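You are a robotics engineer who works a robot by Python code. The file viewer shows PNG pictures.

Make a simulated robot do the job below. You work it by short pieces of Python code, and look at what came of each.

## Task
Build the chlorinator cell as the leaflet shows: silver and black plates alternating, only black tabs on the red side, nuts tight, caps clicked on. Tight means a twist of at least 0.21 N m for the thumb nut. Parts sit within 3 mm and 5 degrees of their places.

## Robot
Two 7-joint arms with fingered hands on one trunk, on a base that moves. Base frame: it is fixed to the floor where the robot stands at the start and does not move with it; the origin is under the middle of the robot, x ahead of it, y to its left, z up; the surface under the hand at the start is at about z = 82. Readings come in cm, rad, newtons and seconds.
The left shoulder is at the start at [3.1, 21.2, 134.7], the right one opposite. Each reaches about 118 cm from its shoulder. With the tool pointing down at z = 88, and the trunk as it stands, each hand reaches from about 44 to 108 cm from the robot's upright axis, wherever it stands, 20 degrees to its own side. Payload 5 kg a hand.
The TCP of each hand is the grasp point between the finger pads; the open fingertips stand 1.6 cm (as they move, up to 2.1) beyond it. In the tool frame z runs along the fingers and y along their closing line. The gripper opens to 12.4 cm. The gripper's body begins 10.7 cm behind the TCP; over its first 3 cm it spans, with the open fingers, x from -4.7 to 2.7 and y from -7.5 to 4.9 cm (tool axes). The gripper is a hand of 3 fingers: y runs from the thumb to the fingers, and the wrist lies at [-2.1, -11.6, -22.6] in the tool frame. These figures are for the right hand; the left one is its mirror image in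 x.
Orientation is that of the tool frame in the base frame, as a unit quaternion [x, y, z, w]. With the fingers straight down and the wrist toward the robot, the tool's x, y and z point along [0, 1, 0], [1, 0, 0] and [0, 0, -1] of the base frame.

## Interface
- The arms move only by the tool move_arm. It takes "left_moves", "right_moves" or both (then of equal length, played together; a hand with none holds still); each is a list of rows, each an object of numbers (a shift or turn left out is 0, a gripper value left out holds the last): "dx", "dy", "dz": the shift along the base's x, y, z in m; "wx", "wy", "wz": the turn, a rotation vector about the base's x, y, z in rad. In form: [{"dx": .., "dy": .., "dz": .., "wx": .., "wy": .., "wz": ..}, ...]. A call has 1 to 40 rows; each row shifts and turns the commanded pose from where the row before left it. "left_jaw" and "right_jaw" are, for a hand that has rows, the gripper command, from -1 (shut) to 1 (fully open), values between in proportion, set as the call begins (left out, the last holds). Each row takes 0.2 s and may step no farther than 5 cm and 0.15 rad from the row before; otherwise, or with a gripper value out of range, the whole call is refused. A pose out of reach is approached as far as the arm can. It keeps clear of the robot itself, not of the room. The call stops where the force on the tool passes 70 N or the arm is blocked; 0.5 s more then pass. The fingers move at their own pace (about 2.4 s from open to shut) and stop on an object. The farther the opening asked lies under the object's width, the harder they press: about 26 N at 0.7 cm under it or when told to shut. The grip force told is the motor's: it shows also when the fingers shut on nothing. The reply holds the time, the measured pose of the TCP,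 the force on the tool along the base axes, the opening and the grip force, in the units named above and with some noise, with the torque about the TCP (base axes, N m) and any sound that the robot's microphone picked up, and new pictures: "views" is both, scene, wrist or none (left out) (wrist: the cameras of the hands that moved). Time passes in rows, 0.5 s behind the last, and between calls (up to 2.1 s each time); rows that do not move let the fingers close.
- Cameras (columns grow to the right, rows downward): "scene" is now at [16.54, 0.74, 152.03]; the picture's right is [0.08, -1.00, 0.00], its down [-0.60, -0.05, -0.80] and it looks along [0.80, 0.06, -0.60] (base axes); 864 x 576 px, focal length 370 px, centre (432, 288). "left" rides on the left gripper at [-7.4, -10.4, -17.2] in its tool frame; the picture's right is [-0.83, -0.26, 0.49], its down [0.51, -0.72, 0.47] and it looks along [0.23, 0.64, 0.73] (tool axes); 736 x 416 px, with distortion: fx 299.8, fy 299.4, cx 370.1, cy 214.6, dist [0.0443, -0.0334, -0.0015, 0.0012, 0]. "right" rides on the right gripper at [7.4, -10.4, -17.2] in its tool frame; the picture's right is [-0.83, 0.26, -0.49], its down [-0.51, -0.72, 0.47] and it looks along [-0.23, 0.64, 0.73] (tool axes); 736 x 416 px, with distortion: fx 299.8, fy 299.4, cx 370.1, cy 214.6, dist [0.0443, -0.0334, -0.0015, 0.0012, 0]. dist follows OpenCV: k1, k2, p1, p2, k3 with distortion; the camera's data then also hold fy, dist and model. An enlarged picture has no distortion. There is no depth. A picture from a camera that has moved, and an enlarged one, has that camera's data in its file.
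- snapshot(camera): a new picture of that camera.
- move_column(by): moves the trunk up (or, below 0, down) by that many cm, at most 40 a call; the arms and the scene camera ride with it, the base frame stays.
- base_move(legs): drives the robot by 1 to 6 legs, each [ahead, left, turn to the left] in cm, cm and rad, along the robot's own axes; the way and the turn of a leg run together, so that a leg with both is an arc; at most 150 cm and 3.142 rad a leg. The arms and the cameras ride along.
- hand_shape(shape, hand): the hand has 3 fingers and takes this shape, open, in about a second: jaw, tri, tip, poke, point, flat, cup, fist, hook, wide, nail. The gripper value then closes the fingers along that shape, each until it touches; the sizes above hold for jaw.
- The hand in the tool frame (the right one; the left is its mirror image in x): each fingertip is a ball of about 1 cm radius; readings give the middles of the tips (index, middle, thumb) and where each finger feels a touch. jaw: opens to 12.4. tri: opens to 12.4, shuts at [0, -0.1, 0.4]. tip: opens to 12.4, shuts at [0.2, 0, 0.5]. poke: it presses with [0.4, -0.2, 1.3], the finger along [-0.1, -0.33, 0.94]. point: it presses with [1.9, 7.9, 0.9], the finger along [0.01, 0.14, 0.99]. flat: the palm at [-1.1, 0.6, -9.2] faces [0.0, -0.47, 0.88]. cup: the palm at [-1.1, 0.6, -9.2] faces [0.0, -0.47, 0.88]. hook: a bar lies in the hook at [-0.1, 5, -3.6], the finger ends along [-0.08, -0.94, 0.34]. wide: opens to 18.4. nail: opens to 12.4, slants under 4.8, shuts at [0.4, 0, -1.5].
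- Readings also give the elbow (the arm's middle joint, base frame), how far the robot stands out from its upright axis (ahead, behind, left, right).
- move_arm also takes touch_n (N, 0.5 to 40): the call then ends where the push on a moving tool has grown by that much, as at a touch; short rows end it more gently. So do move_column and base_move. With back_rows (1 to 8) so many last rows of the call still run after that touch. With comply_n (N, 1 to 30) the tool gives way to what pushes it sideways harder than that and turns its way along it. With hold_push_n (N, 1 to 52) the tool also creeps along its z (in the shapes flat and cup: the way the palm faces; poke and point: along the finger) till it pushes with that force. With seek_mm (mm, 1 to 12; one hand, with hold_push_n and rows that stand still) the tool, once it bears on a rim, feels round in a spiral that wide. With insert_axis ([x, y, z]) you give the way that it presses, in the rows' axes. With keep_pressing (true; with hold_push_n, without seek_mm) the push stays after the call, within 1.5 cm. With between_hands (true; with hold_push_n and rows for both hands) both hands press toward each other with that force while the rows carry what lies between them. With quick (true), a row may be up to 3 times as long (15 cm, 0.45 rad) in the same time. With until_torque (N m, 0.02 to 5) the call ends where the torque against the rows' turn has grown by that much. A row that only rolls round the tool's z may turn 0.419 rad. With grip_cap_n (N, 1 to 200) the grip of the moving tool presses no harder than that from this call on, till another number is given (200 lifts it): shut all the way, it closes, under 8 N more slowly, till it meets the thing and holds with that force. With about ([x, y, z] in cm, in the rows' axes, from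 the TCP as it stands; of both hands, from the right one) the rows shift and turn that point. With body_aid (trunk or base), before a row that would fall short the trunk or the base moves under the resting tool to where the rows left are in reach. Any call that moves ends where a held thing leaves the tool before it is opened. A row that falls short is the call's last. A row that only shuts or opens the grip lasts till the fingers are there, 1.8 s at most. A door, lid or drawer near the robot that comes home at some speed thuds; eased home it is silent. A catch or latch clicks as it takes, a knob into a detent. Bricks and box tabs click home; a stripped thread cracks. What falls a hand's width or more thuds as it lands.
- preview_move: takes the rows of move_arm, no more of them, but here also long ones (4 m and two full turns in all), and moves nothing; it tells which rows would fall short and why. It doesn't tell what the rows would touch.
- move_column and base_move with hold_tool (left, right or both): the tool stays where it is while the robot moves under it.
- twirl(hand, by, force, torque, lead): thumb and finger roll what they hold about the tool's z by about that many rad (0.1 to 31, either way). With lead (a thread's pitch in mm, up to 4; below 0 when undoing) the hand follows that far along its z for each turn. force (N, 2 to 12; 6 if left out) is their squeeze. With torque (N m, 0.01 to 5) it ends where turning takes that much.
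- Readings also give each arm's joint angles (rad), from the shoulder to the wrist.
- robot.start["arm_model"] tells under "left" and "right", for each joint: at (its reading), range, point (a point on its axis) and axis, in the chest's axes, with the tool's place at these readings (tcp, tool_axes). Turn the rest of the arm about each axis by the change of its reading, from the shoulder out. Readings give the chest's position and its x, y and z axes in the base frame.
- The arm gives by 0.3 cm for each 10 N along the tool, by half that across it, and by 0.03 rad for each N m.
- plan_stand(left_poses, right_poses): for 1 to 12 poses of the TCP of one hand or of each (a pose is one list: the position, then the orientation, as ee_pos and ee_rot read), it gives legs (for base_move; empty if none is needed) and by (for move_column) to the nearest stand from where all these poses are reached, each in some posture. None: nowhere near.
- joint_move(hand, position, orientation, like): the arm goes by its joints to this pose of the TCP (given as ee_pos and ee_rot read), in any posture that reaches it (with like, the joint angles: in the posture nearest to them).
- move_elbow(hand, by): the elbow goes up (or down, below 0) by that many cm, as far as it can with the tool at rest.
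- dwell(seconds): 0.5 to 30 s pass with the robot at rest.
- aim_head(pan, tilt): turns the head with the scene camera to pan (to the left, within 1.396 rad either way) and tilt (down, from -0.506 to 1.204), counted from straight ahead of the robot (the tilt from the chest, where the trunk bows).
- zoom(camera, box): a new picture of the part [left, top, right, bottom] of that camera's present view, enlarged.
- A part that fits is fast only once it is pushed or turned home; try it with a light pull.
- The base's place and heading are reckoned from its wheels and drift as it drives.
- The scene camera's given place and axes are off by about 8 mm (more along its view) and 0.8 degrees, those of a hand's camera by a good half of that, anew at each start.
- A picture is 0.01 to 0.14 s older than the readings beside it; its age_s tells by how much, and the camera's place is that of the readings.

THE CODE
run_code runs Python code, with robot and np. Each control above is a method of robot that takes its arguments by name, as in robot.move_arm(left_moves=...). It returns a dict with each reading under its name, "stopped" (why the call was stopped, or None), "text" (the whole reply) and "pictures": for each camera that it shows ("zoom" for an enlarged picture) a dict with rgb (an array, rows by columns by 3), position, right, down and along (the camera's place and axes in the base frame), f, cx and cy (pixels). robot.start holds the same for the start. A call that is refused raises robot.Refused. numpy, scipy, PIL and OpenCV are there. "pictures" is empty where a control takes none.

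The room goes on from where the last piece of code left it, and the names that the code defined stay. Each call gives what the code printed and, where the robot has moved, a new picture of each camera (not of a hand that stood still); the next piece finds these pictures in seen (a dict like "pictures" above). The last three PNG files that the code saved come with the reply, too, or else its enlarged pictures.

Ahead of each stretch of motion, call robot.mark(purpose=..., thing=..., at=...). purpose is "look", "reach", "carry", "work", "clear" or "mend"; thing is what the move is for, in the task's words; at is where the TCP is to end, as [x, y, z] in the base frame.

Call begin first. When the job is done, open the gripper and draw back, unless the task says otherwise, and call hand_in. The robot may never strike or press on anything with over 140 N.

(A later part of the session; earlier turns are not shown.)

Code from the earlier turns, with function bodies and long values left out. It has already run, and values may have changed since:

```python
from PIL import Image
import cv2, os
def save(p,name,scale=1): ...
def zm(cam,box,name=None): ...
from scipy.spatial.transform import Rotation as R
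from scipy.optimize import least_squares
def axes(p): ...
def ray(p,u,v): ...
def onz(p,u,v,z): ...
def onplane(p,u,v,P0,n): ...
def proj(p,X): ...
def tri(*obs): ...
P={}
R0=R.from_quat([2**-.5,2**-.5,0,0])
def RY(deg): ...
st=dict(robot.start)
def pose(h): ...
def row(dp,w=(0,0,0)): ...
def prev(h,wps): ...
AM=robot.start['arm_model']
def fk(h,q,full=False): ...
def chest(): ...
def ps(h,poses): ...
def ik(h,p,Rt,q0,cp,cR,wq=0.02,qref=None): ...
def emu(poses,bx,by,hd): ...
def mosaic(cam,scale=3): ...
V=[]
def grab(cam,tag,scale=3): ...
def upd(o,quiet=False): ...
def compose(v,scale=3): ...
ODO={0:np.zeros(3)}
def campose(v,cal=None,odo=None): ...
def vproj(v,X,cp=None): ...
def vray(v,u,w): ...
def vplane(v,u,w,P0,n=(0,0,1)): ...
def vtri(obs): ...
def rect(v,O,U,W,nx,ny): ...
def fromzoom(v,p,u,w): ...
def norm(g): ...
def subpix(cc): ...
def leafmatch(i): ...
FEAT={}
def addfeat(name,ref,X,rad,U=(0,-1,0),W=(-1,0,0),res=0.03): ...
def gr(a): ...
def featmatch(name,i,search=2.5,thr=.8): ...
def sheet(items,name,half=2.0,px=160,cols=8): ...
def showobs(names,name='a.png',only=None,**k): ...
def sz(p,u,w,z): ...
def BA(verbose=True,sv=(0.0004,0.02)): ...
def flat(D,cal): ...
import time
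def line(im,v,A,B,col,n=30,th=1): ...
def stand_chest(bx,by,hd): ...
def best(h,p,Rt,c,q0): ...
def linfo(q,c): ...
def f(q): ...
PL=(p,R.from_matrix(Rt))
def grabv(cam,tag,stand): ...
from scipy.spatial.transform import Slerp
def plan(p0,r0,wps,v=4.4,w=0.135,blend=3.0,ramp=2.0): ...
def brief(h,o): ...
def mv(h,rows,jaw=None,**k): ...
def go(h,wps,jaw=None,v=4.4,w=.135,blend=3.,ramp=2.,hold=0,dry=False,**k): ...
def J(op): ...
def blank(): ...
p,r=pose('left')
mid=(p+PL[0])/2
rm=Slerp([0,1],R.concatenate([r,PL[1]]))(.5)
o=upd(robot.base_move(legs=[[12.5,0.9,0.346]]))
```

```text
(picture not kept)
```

```python
ODO[1]=np.zeros(3)
for cam in('scene','left','right'): print(cam,grabv(cam,'stand1',1))
c=chest();q0=np.array(st['right_joint angles'])
def ik_elbow(h,p,Rt,q0,c,ez):
    rg=np.array(AM[h]['range']);pc=c[1].T@(np.array(p)-c[0]);Rc=c[1].T@Rt.as_matrix()
    def f(q):
        a,b,pts=fk(h,q,True);return np.r_[a-pc,30*R.from_matrix(b@Rc.T).as_rotvec(),.3*((c[0]+c[1]@pts[3])[2]-ez),0.01*(q-q0)]
    s=least_squares(f,q0,bounds=(rg[:,0],rg[:,1]));return s.x,np.linalg.norm(s.fun[:6])
TR=(np.array([70,-42,108.]),R.from_euler('z',40,degrees=True)*R0)
for ez in (100,110,120,130,140):
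    q,e=ik_elbow('right',*TR,np.array([0.9,1.3,-0.7,1.9,1.3,-1.1,0.0]),c,ez)
    Z=[]
    for a in np.linspace(0,1,21):
        p,Rt,pts=fk('right',q0+(q-q0)*a,True);Z+= [c[0]+c[1]@(p+Rt@d) for d in([0,9,1.5],[0,-8,1.5],[7.4,-10.4,-17.2])]
    Z=np.array(Z);print(ez,q,round(e,2),'maxx',Z[Z[:,0].argmax()],'minz',Z[Z[:,2].argmin()])
blank()
```

```text
scene 8
left 9
right 10
100 [ 0.091  0.694  0.949  2.063  1.239 -1.849 -0.49 ] 0.0 maxx [104.784 -27.94  139.15 ] minz [ 63.875 -47.146 106.501]
110 [-0.304  0.885  1.001  2.063  1.438 -1.498 -0.407] 0.0 maxx [102.601 -24.204 130.915] minz [ 70.439 -48.004 105.57 ]
120 [-0.682  1.008  1.137  2.063  1.576 -1.229 -0.389] 0.0 maxx [ 99.326 -23.977 124.673] minz [ 69.822 -48.85  105.046]
130 [ 2.031  2.06  -1.788  2.062  1.712 -0.987 -0.409] 0.0 maxx [ 98.837 -17.973 130.178] minz [ 86.97   14.401 106.296]
140 [ 1.548  2.042 -1.51   2.062  1.882 -0.755 -0.479] 0.0 maxx [ 96.301 -28.789 129.274] minz [ 82.51   14.905 104.393]
at 12 s; pictures: a.png
```

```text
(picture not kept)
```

```python
TR=(np.array([74,-46,107.]),R.from_euler('z',42,degrees=True)*R.from_euler('y',-8,degrees=True)*R0)
q,e=ik_elbow('right',*TR,np.array([0.5,1.1,0,1.9,1.3,-1.3,-0.4]),c,112);print(q,e)
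robot.mark(purpose='reach',thing='black plate',at=TR[0].tolist())
o=upd(robot.joint_move(hand='right',position=TR[0].tolist(),orientation=TR[1].as_quat().tolist(),like=q.tolist()),True);brief('right',o)
print(grabv('right','r1',1),grabv('scene','r1',1));blank()
```

```text
[-0.369  0.918  1.013  1.896  1.585 -1.321 -0.607] 6.694093056816372e-06
t 18.8 right [ 73.99 -46.05 106.99] ypr [41.87 -8.   -0.2 ] F [-1.0, -0.3, -0.5] T [0.01, -0.01, -0.03] open 12.38 grip 0.0 q [-0.354, 0.916, 1.0, 1.894, 1.569, -1.328, -0.602] elbow [23.4, -57.86, 111.66]
11 12
at 19 s; pictures: scene, right, a.png
```

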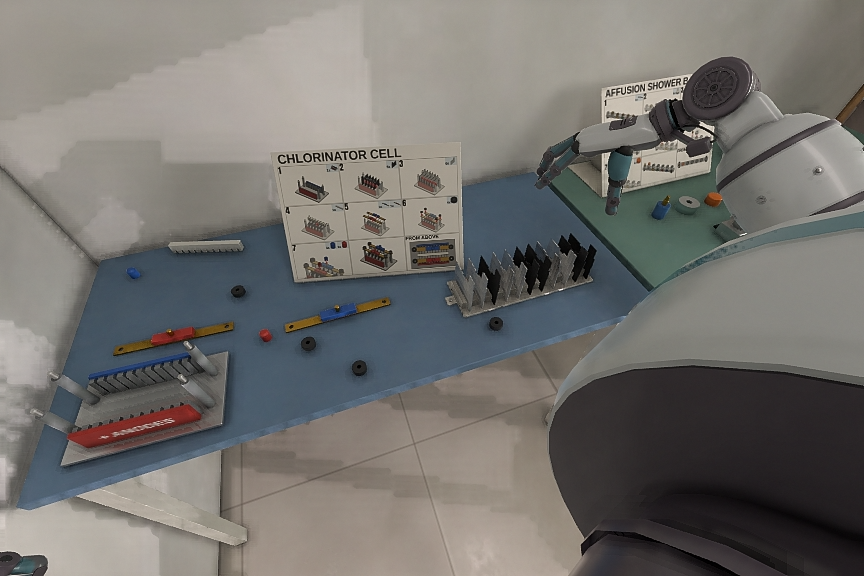

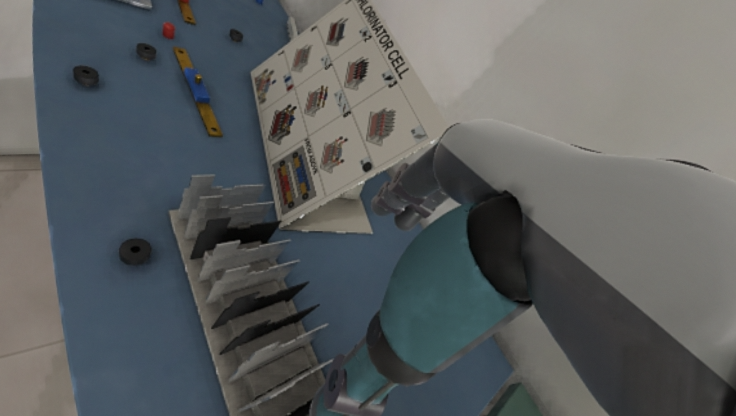

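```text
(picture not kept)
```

```python
p=zm('scene',[392,155,466,202],'a.png');p=zm('scene',[396,194,466,240],'b.png');P['s_rack3']=zm('scene',[445,225,605,325],'c.png')
```

```text
at 19 s; pictures: a.png, b.png, c.png
```

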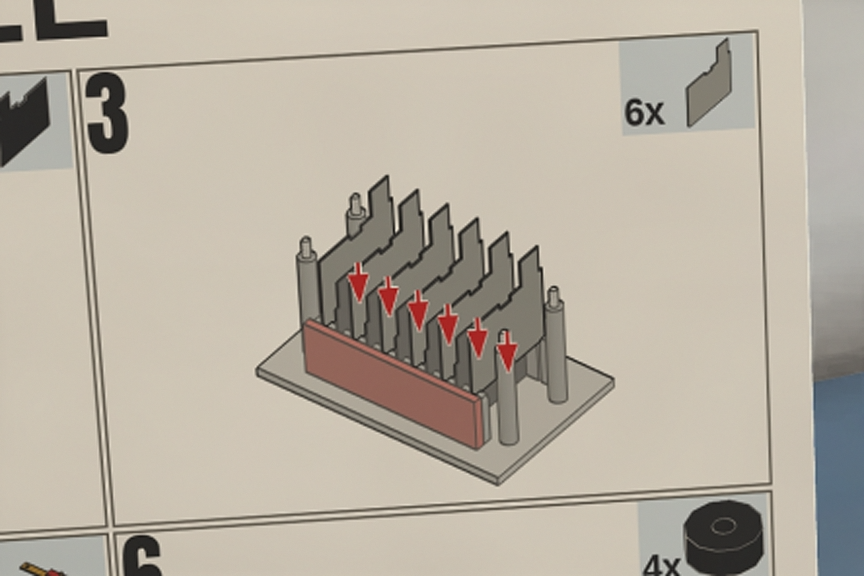

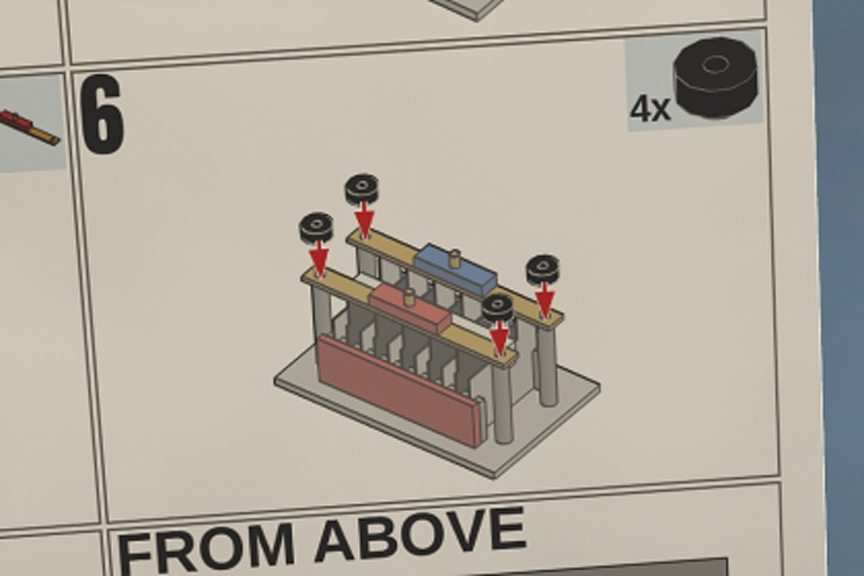

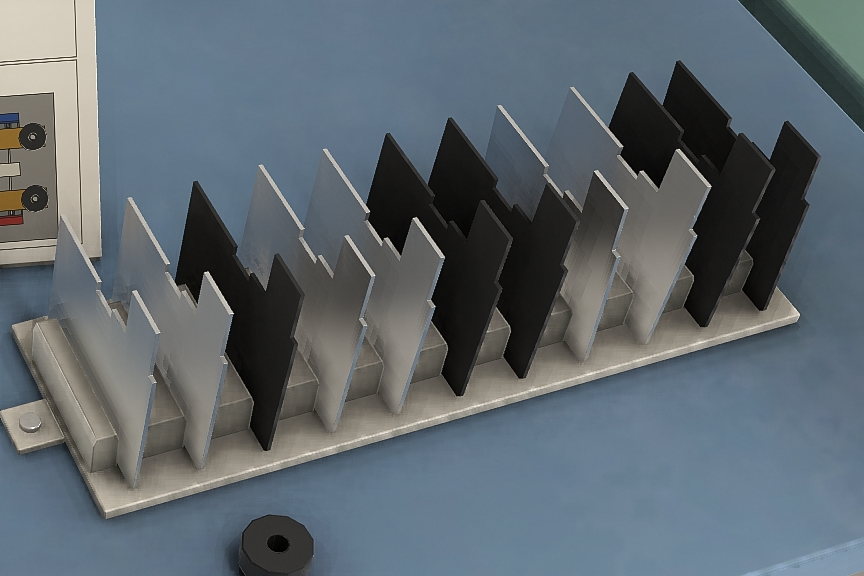

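```python
prev('right',[((75,-55,104),RY(89)),((75,-55,91),RY(89)),((75,-55,103),RY(89)),((71,0,106),RY(88)),((71,47,105),RY(86)),((71,47,91),RY(86)),((71,47,105),RY(86))])
prev('right',[((71,33,105),RY(86)),((73,5,105),RY(0)),((75,-24,103),RY(-91)),((75,-24,91),RY(-91)),((75,-24,103),RY(-91))])
robot.mark(purpose='reach',thing='black plate',at=[75,-55.3,101.])
go('right',[((75,-55.3,101),RY(88.5))],jaw=J(1.2),v=2.0,w=.1,hold=1)
print(st['right_fingertips'])
print(grabv('right','r2',1),grabv('scene','r2',1))
p=zm('scene',[520,150,700,300],'a.png');save(V[-2],'b.png',.5)
```

```text
every row is in reach
right fingertips at the last pose, as now bent (base frame): [[70.6, 54.2, 104.6], [73.1, 54.1, 104.5], [70.5, 39.9, 104.8]]
every row is in reach
right fingertips at the last pose, as now bent (base frame): [[75.8, -31.1, 102.6], [73.3, -31.1, 102.5], [75.1, -16.8, 102.8]]
t 21.6 right [ 75.02 -55.29 101.09] ypr [88.63 -0.12 -0.11] F [-0.8, -0.8, 0.1] T [-0.02, -0.02, 0.01] open 1.3 grip 0.1 q [-0.239, 1.19, 0.705, 1.379, 1.855, -1.695, -1.548] elbow [33.22, -60.1, 119.71] right joints allow a turn about the tool's z of: [4.189, -1.571]
[[0.69, 1.6, 0.47], [-1.51, 1.64, 0.48], [-0.02, -1.73, 0.3]]
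13 14
at 22 s; pictures: scene, right, a.png, b.png
```

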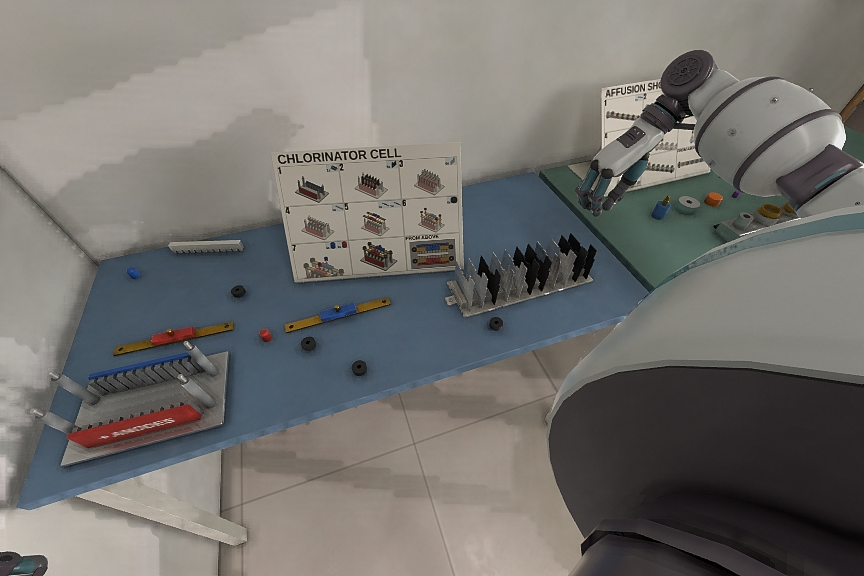

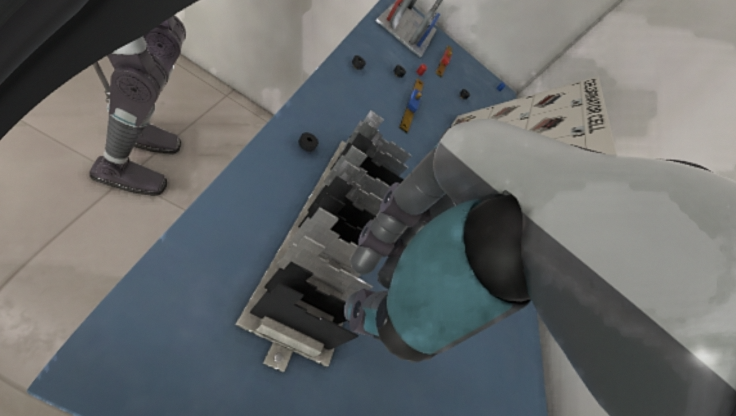

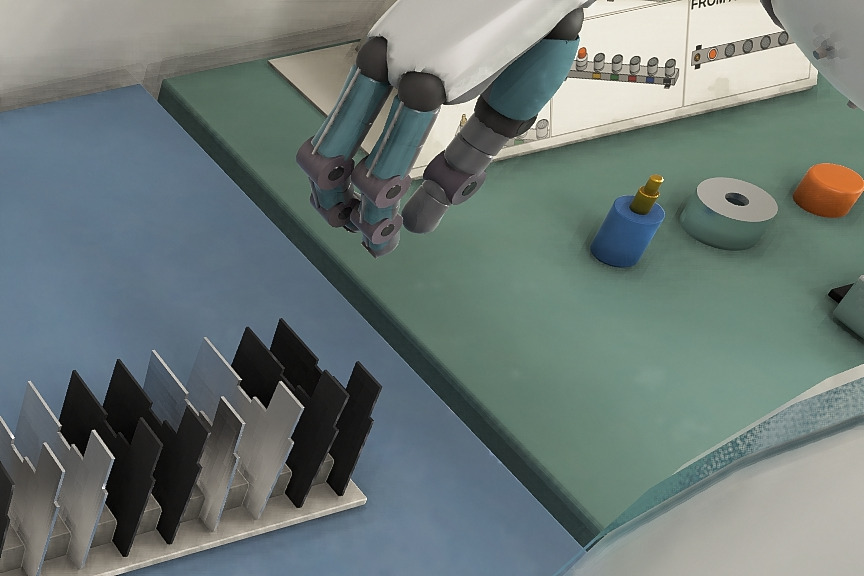

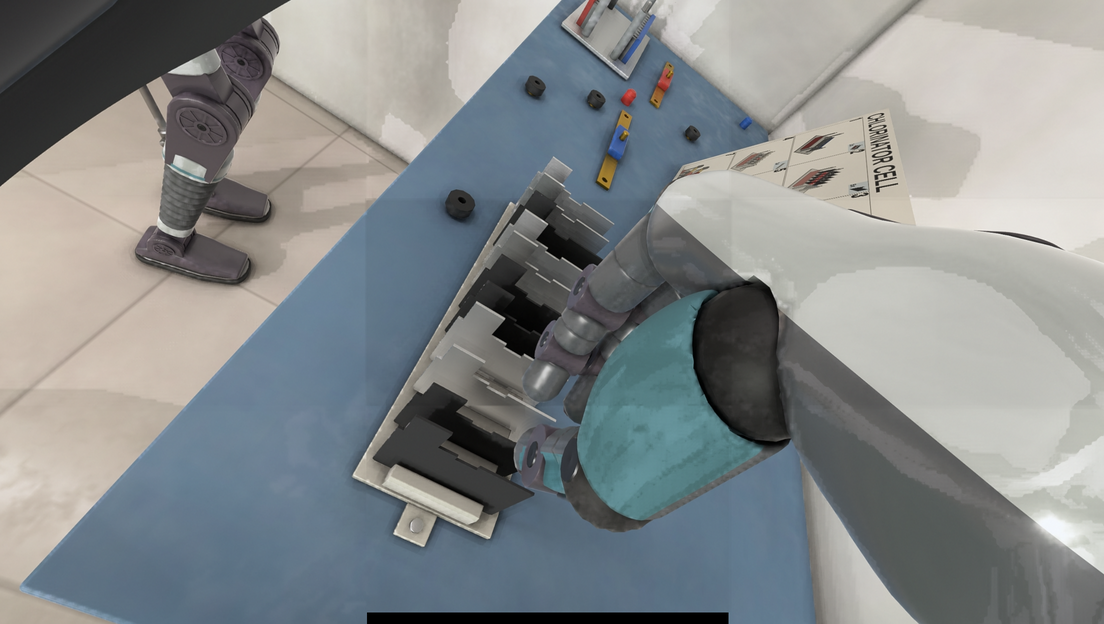

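```python
REFSTAND=1
for i in range(5,len(V)):
    print(i,V[i]['cam'],V[i]['tag'],leafmatch(i),{n:featmatch(n,i,search=1.6,thr=.85) for n in FEAT})
t=time.time();BA();print(time.time()-t)
showobs(list(FEAT),only=[8,9,10,11,13],px=128,cols=10)
```

```text
5 left park0 20 {'bB1': 0.98, 'bB2': 0.94, 'bR1': None, 'bR2': 0.98, 'n2': 0.98, 'n3': 0.98, 'n1': 0.96, 'n4': None, 'bolt': None}
6 left park1 26 {'bB1': 0.98, 'bB2': 0.95, 'bR1': None, 'bR2': 0.97, 'n2': 0.99, 'n3': 0.98, 'n1': 0.97, 'n4': None, 'bolt': None}
7 left park2 29 {'bB1': 0.98, 'bB2': 0.95, 'bR1': 0.98, 'bR2': 0.98, 'n2': 0.98, 'n3': 0.98, 'n1': 0.97, 'n4': None, 'bolt': None}
8 scene stand1 35 {'bB1': 0.98, 'bB2': 0.95, 'bR1': 0.98, 'bR2': 0.98, 'n2': 0.99, 'n3': 0.98, 'n1': 0.98, 'n4': 0.99, 'bolt': 0.95}
9 left stand1 0 {'bB1': 0.97, 'bB2': None, 'bR1': 0.99, 'bR2': 0.91, 'n2': 0.97, 'n3': None, 'n1': 0.96, 'n4': None, 'bolt': None}
10 right stand1 14 {'bB1': 0.92, 'bB2': None, 'bR1': 0.96, 'bR2': 0.96, 'n2': 0.96, 'n3': None, 'n1': 0.95, 'n4': None, 'bolt': None}
11 right r1 55 {'bB1': 0.95, 'bB2': 0.94, 'bR1': None, 'bR2': 0.96, 'n2': 0.97, 'n3': 0.98, 'n1': 0.93, 'n4': 0.98, 'bolt': None}
12 scene r1 58 {'bB1': 0.98, 'bB2': 0.94, 'bR1': 0.98, 'bR2': 0.98, 'n2': 0.99, 'n3': 0.98, 'n1': 0.97, 'n4': 0.99, 'bolt': 0.96}
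13 right r2 32 {'bB1': 0.93, 'bB2': 0.94, 'bR1': 0.88, 'bR2': 0.94, 'n2': 0.94, 'n3': 0.95, 'n1': 0.92, 'n4': 0.98, 'bolt': None}
14 scene r2 58 {'bB1': 0.98, 'bB2': 0.93, 'bR1': 0.98, 'bR2': 0.98, 'n2': 0.99, 'n3': 0.98, 'n1': 0.96, 'n4': 0.99, 'bolt': 0.96}
scene [-0.518  0.028  0.373] [ 0.616  0.259 -0.279] sd [0.03  0.025 0.022] [0.036 0.066 0.063]
left [-0.201  0.1   -0.466] [ 0.175 -0.574  0.365] sd [0.048 0.045 0.036] [0.051 0.062 0.074]
right [0.095 0.071 0.081] [ 0.419 -0.337  0.715] sd [0.028 0.03  0.026] [0.047 0.045 0.059]
odo {0: array([0.026, 0.011, 0.005]), 1: array([0., 0., 0.])}
rms px {0: 0.07, 1: 0.17, 2: 0.13, 3: 0.1, 4: 0.05, 5: 0.21, 6: 0.15, 7: 0.21, 8: 0.06, 9: 0.22, 10: 0.22, 11: 0.17, 12: 0.06, 13: 0.19, 14: 0.06}
max dv [0.061 0.046 0.042] [0.049 0.044 0.069]
bB1 [81.433 14.919 82.795] sd [0.033 0.031 0.074] 15
bB2 [81.07  -6.169 82.783] sd [0.03  0.029 0.073] 13
bR1 [88.293 49.525 82.791] sd [0.048 0.045 0.075] 10
bR2 [86.618 28.416 82.795] sd [0.039 0.035 0.074] 15
n2 [75.123 11.9   84.039] sd [0.03  0.03  0.073] 15
n3 [65.744  3.125 84.029] sd [0.029 0.03  0.073] 12
n1 [95.823 25.408 84.03 ] sd [0.041 0.035 0.074] 15
n4 [ 65.692 -27.72   84.02 ] sd [0.029 0.031 0.074] 7
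bolt [ 76.134 -21.09   82.742] sd [0.078 0.045 0.13 ] 6
7.529096603393555
at 22 s; pictures: a.png
```

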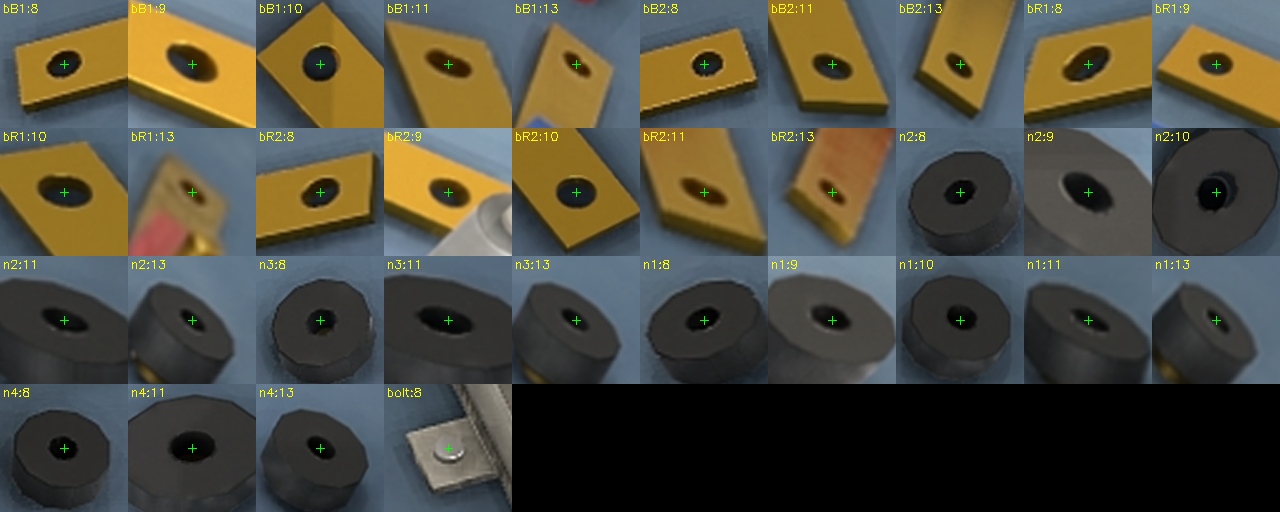

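```python
def zview(cam,box,stand=None):
    """zoom picture as a calibrated view"""
    p=zm(cam,box);return dict(cam=cam,rgb=p['rgb'],f=p['f'],cx=p['cx']-.5,cy=p['cy']-.5,p0=np.array(p['position']),R0=axes(p),stand=REFSTAND if stand is None else stand)
z1=zview('left',[385,85,505,200]);z2=zview('left',[490,140,625,275]);z3=zview('scene',[25,335,235,475])
save(z1,'a.png',1.5);save(z2,'b.png',1.5);save(z3,'c.png',1.5)
```

```text
at 22 s; pictures: a.png, b.png, c.png
```

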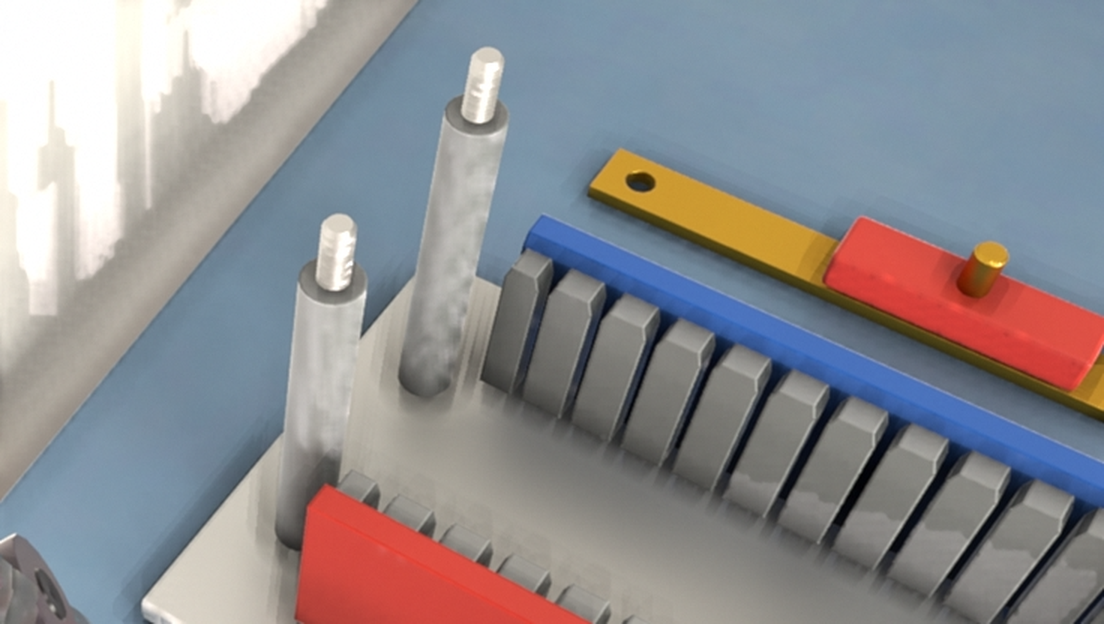

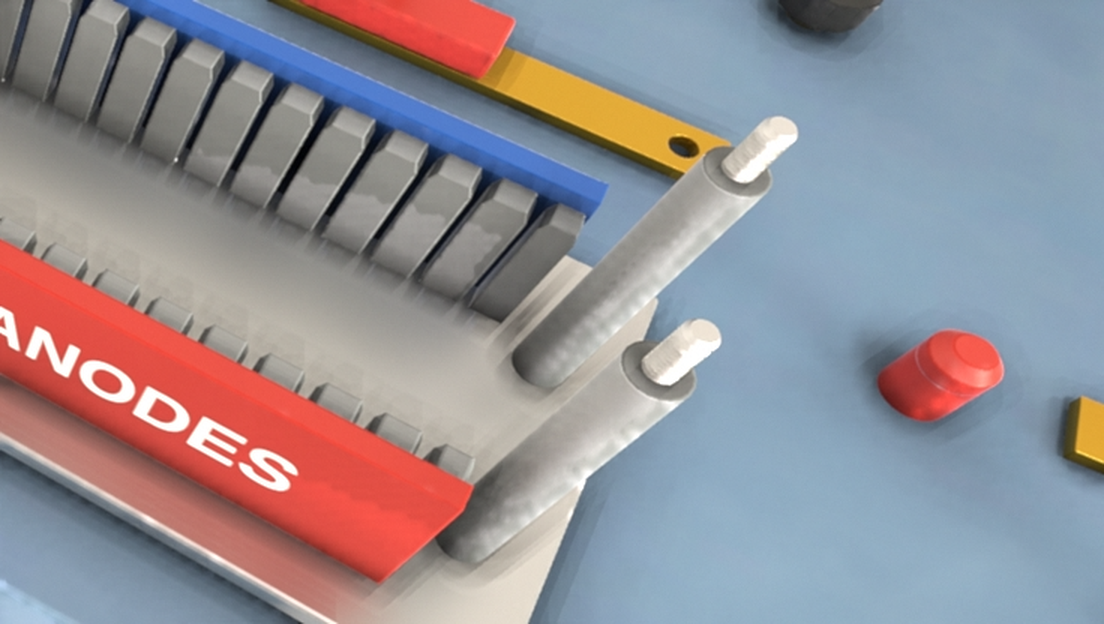

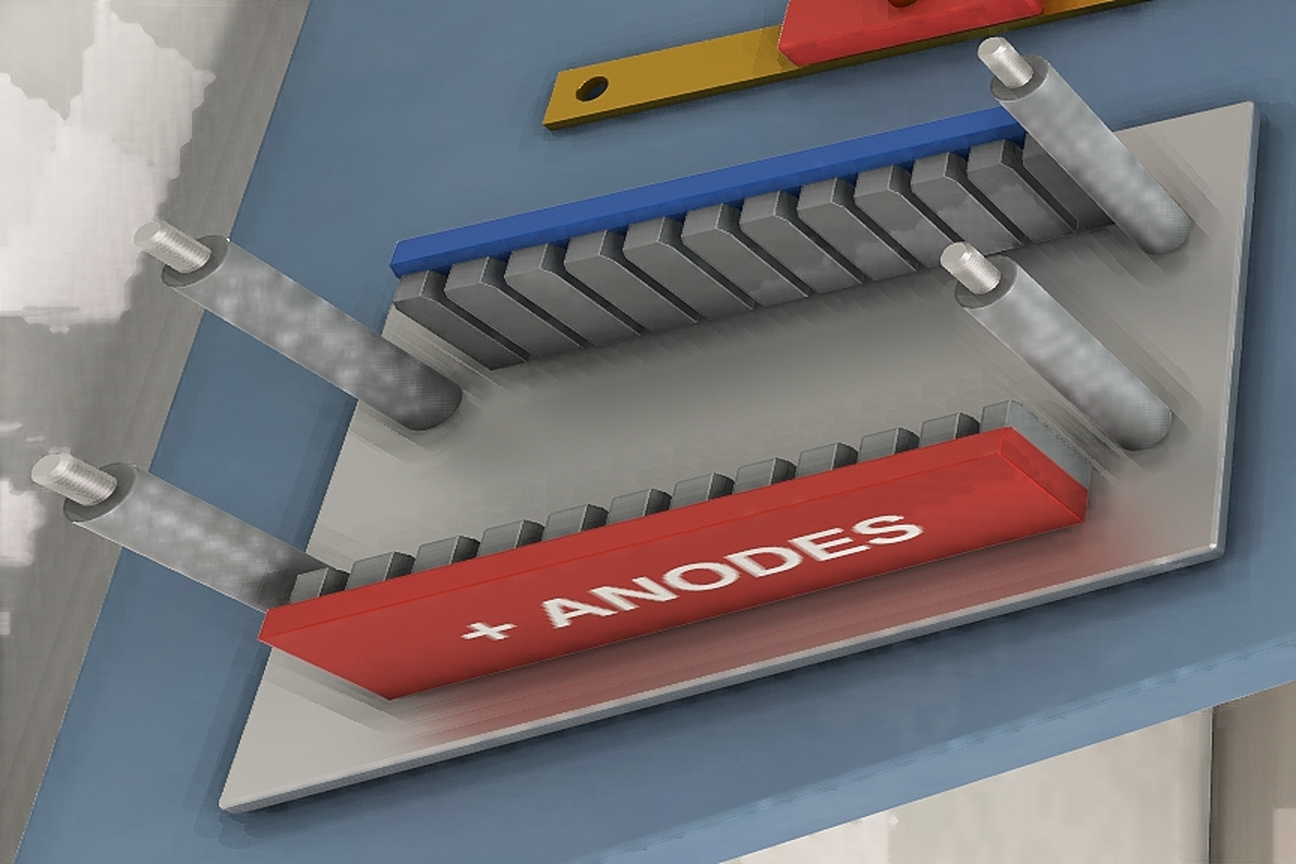

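```python
z1['dv']=z2['dv']=V[9]['dv'];z3['dv']=V[14]['dv']
def T2(*a,s=1.5): return vtri([(v,(u+.5)/s-.5,(w+.5)/s-.5) for v,u,w in a])
pts=dict(
 sFL=T2((z1,486,58),(z3,149,235)),sNL=T2((z1,338,226),(z3,51,469)),sFR=T2((z2,781,130),(z3,992,50)),sNR=T2((z2,703,334),(z3,956,256)),
 hFL=T2((z1,476,115),(z3,195,262)),hNL=T2((z1,332,281),(z3,99,492)),hFR=T2((z2,738,173),(z3,1020,78)),hNR=T2((z2,659,372),(z3,986,282)),
 blueTL=T2((z1,543,214),(z3,397,241)),blueTLc=T2((z1,528,235),(z3,392,263)),redTLo=T2((z1,308,507),(z3,259,639)),redTLi=T2((z1,326,484),(z3,268,610)),
 redTRi=T2((z2,473,488),(z3,1009,427)),redBR=T2((z2,381,582),(z3,1085,521)),baseNL=T2((z1,143,603),(z3,221,803)),
 t0b=T2((z1,481,379),(z3,493,369)),t1tl=T2((z1,560,291),(z3,451,287)),t1tr=T2((z1,590,304),(z3,482,281)),t1c=T2((z1,591,320),(z3,497,286)),
 t1back=T2((z1,573,270),(z3,458,264)),t10tl=T2((z2,490,199),(z3,973,168)),t10tr=T2((z2,523,217),(z3,1002,161)))
for k,v in pts.items(): print(k,v)
C0=np.mean([pts[k][0] for k in('hFL','hNL','hFR','hNR')],0);d=pts['hFL'][0]+pts['hNL'][0]-pts['hFR'][0]-pts['hNR'][0];psi=np.arctan2(-d[0],d[1]);print(C0,np.degrees(psi))
for k,v in pts.items(): print(k,R.from_euler('z',-psi).apply(v[0]-[C0[0],C0[1],0]))
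blank()
```

```text
sFL (array([76.55 , 51.785, 94.604]), [0.02, 0.02])
sNL (array([69.814, 52.294, 94.578]), [0.04, 0.04])
sFR (array([74.916, 30.7  , 94.551]), [0.03, 0.03])
sNR (array([68.177, 31.23 , 94.56 ]), [0.04, 0.04])
hFL (array([76.545, 51.757, 93.001]), [0.01, 0.01])
hNL (array([69.782, 52.269, 93.043]), [0.01, 0.01])
hFR (array([74.942, 30.683, 92.944]), [0.0, 0.0])
hNR (array([68.19 , 31.224, 92.961]), [0.0, 0.0])
blueTL (array([79.138, 50.138, 88.501]), [0.01, 0.01])
blueTLc (array([78.48 , 50.245, 88.293]), [0.06, 0.06])
redTLo (array([67.048, 51.084, 88.467]), [0.0, 0.0])
redTLi (array([67.818, 51.001, 88.543]), [0.02, 0.02])
redTRi (array([66.517, 32.729, 88.279]), [0.02, 0.02])
redBR (array([65.688, 32.82 , 83.495]), [0.05, 0.05])
baseNL (array([65.57 , 54.921, 83.426]), [0.02, 0.02])
t0b (array([77.33 , 50.27 , 83.508]), [0.01, 0.01])
t1tl (array([77.302, 48.73 , 87.93 ]), [0.03, 0.03])
t1tr (array([77.114, 47.82 , 88.052]), [0.01, 0.01])
t1c (array([77.089, 47.667, 87.606]), [0.05, 0.05])
t1back (array([78.131, 48.712, 87.938]), [0.02, 0.02])
t10tl (array([76.36 , 34.498, 87.697]), [0.01, 0.01])
t10tr (array([76.121, 33.564, 87.842]), [0.07, 0.07])
[72.365 41.483 92.987] -4.33751819429653
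sFL [ 3.393 10.589 94.604]
sNL [-3.362 10.588 94.578]
sFR [  3.359 -10.559  94.551]
sNR [ -3.4   -10.541  94.56 ]
hFL [ 3.391 10.56  93.001]
hNL [-3.391 10.56  93.043]
hFR [  3.387 -10.575  92.944]
hNR [ -3.387 -10.546  92.961]
blueTL [ 6.099  9.142 88.501]
blueTLc [ 5.435  9.199 88.293]
redTLo [-6.028  9.172 88.467]
redTLi [-5.254  9.147 88.543]
redTRi [-5.169 -9.172 88.279]
redBR [-6.002 -9.143 83.495]
baseNL [-7.792 12.885 83.426]
t0b [ 4.286  9.138 83.508]
t1tl [ 4.375  7.599 87.93 ]
t1tr [ 4.256  6.678 88.052]
t1c [ 4.242  6.523 87.606]
t1back [ 5.203  7.644 87.938]
t10tl [ 4.512 -6.663 87.697]
t10tr [ 4.344 -7.613 87.842]
at 22 s; pictures: a.png
```

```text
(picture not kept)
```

```python
z4=zview('right',[225,250,385,380]);z4['dv']=V[13]['dv'];z5=zview('scene',[525,222,625,302]);z5['dv']=V[14]['dv']
def gam(v,g=.55): return dict(rgb=(255*(v['rgb']/255.)**g).astype(np.uint8))
save(gam(z4),'a.png',1.5);save(gam(z5),'b.png',1.5)
z6=zview('scene',[570,135,670,225]);z6['dv']=V[14]['dv'];save(z6,'c.png',1.5)
```

```text
at 22 s; pictures: a.png, b.png, c.png
```

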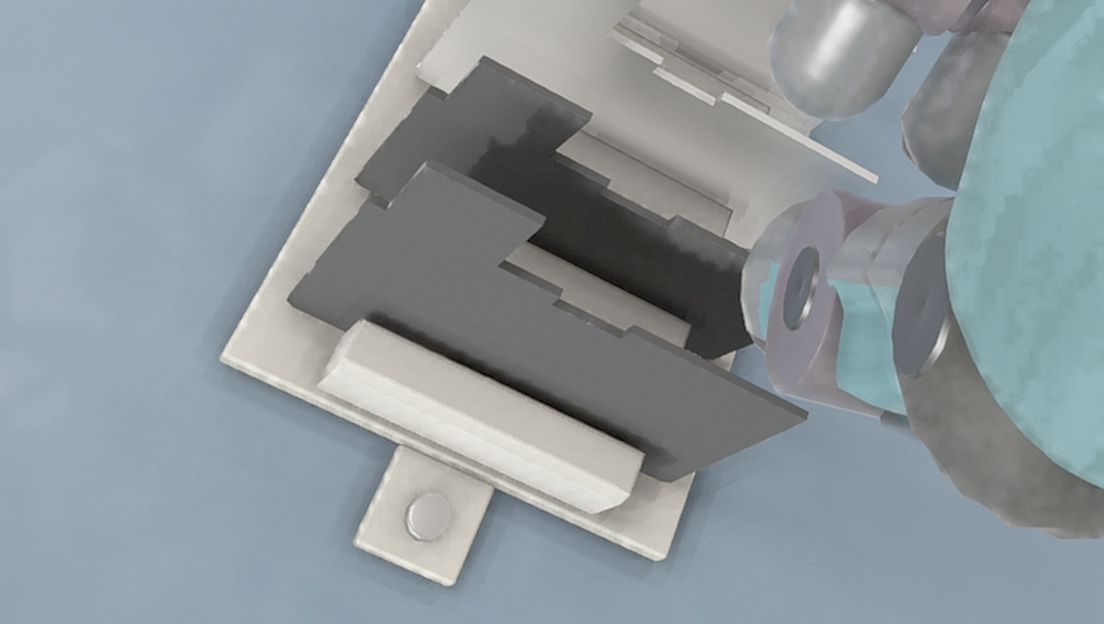

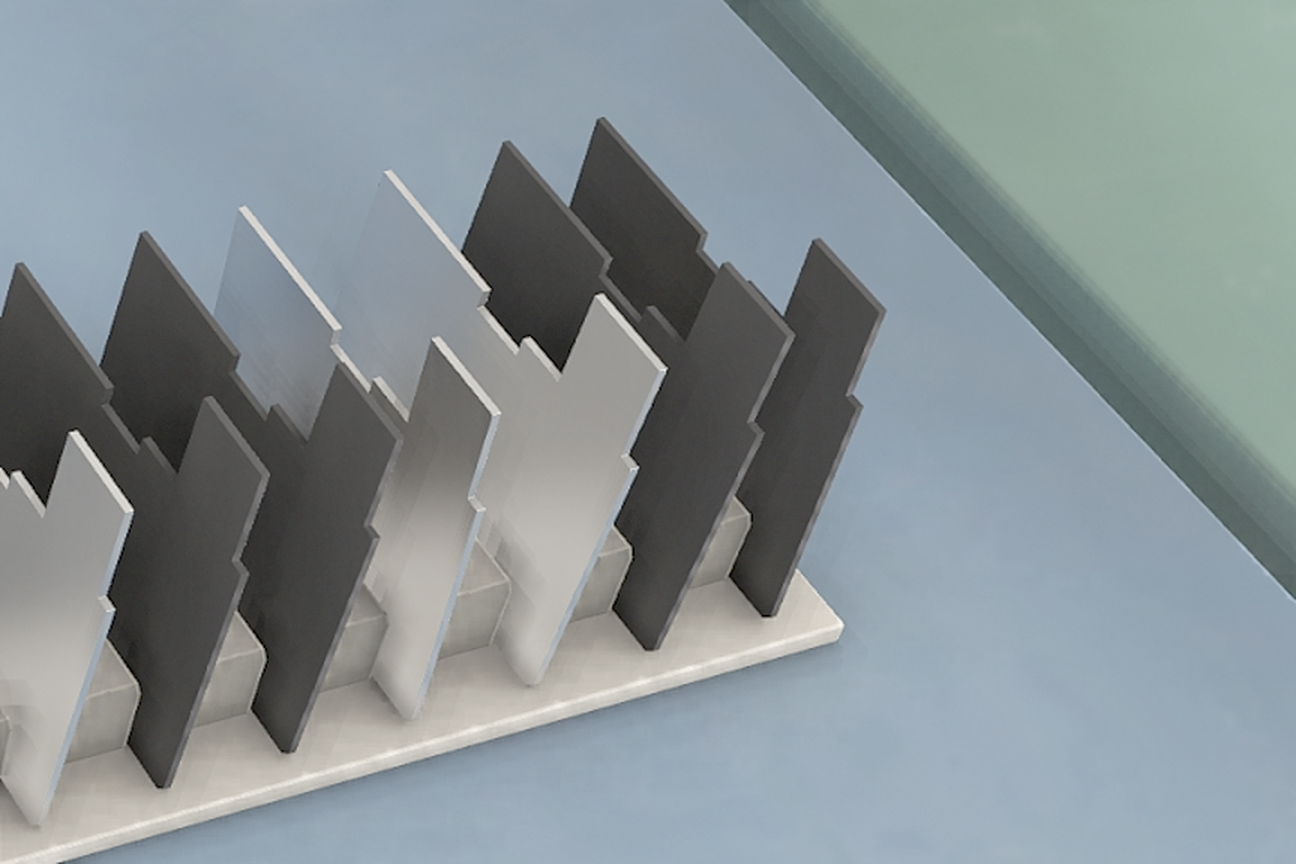

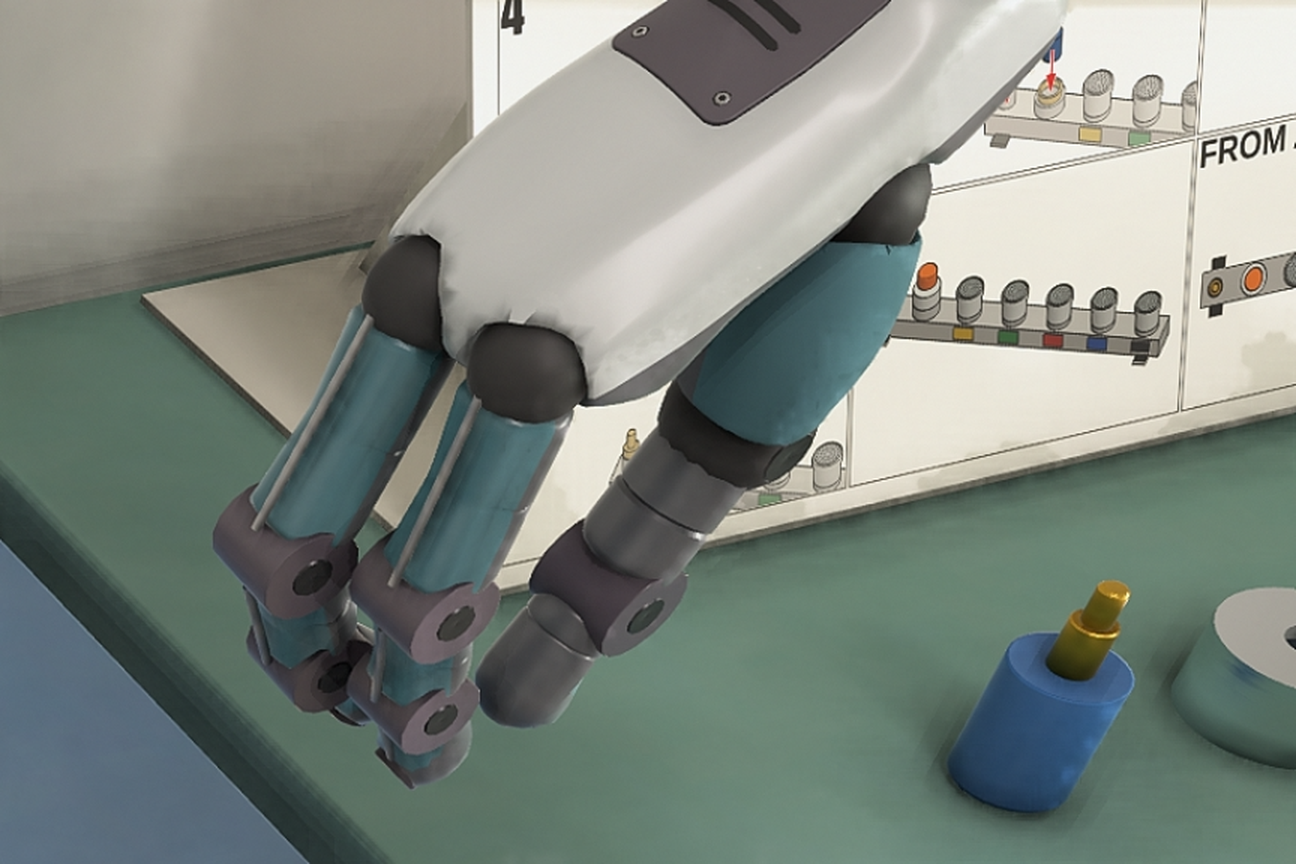

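```python
pp=dict(far=T2((z4,808,415),(z5,602,118)),tabF=T2((z4,546,218),(z5,817,239)),tabN=T2((z4,427,163),(z5,883,311)),stepN=T2((z4,371,197),(z5,860,404)),
 botN=T2((z4,289,301),(z5,776,613)),notchF=T2((z4,630,327),(z5,704,235)),rackc=T2((z4,221,357),(z5,842,623)),
 tabN10=T2((z4,482,58),(z5,792,334)),tabF10=T2((z4,592,116),(z5,727,263)),far9=T2((z4,878,179),(z5,389,171)))
for k,v in pp.items(): print(k,v)
z7=zview('right',[320,170,470,370]);z7['dv']=V[13]['dv'];save(gam(z7,.7),'a.png',1.5)
im=z7['rgb'].copy();p,r=pose('right')
for v,nm in((z7,'b.png'),(z6,'c.png')):
    im=cv2.resize(v['rgb'],None,fx=1.5,fy=1.5,interpolation=cv2.INTER_CUBIC)
    for t in st['right_fingertips']:
        X=p+r.apply(t);uv=(vproj(v,X)+.5)*1.5-.5;d=(X-campose(v)[0])@campose(v)[1][:,2]
        cv2.circle(im,tuple(uv.round().astype(int)),int(1.5*v['f']/d),(0,255,0),1);cv2.drawMarker(im,tuple(uv.round().astype(int)),(0,255,0),0,8)
    Image.fromarray(im).save(nm)
```

```text
far (array([ 80.046, -54.68 ,  89.882]), [0.02, 0.02])
tabF (array([ 72.845, -54.321,  92.408]), [0.03, 0.03])
tabN (array([ 70.496, -54.307,  92.35 ]), [0.0, 0.0])
stepN (array([ 70.104, -54.398,  89.93 ]), [0.01, 0.01])
botN (array([ 70.12 , -54.796,  83.116]), [0.0, 0.0])
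notchF (array([ 75.853, -54.539,  89.842]), [0.02, 0.02])
rackc (array([ 69.467, -56.29 ,  82.812]), [0.07, 0.07])
tabN10 (array([ 70.544, -52.041,  92.413]), [0.0, 0.0])
tabF10 (array([ 72.908, -52.099,  92.387]), [0.03, 0.03])
far9 (array([ 80.197, -49.101,  89.904]), [0.03, 0.03])
at 22 s; pictures: a.png, b.png, c.png
```

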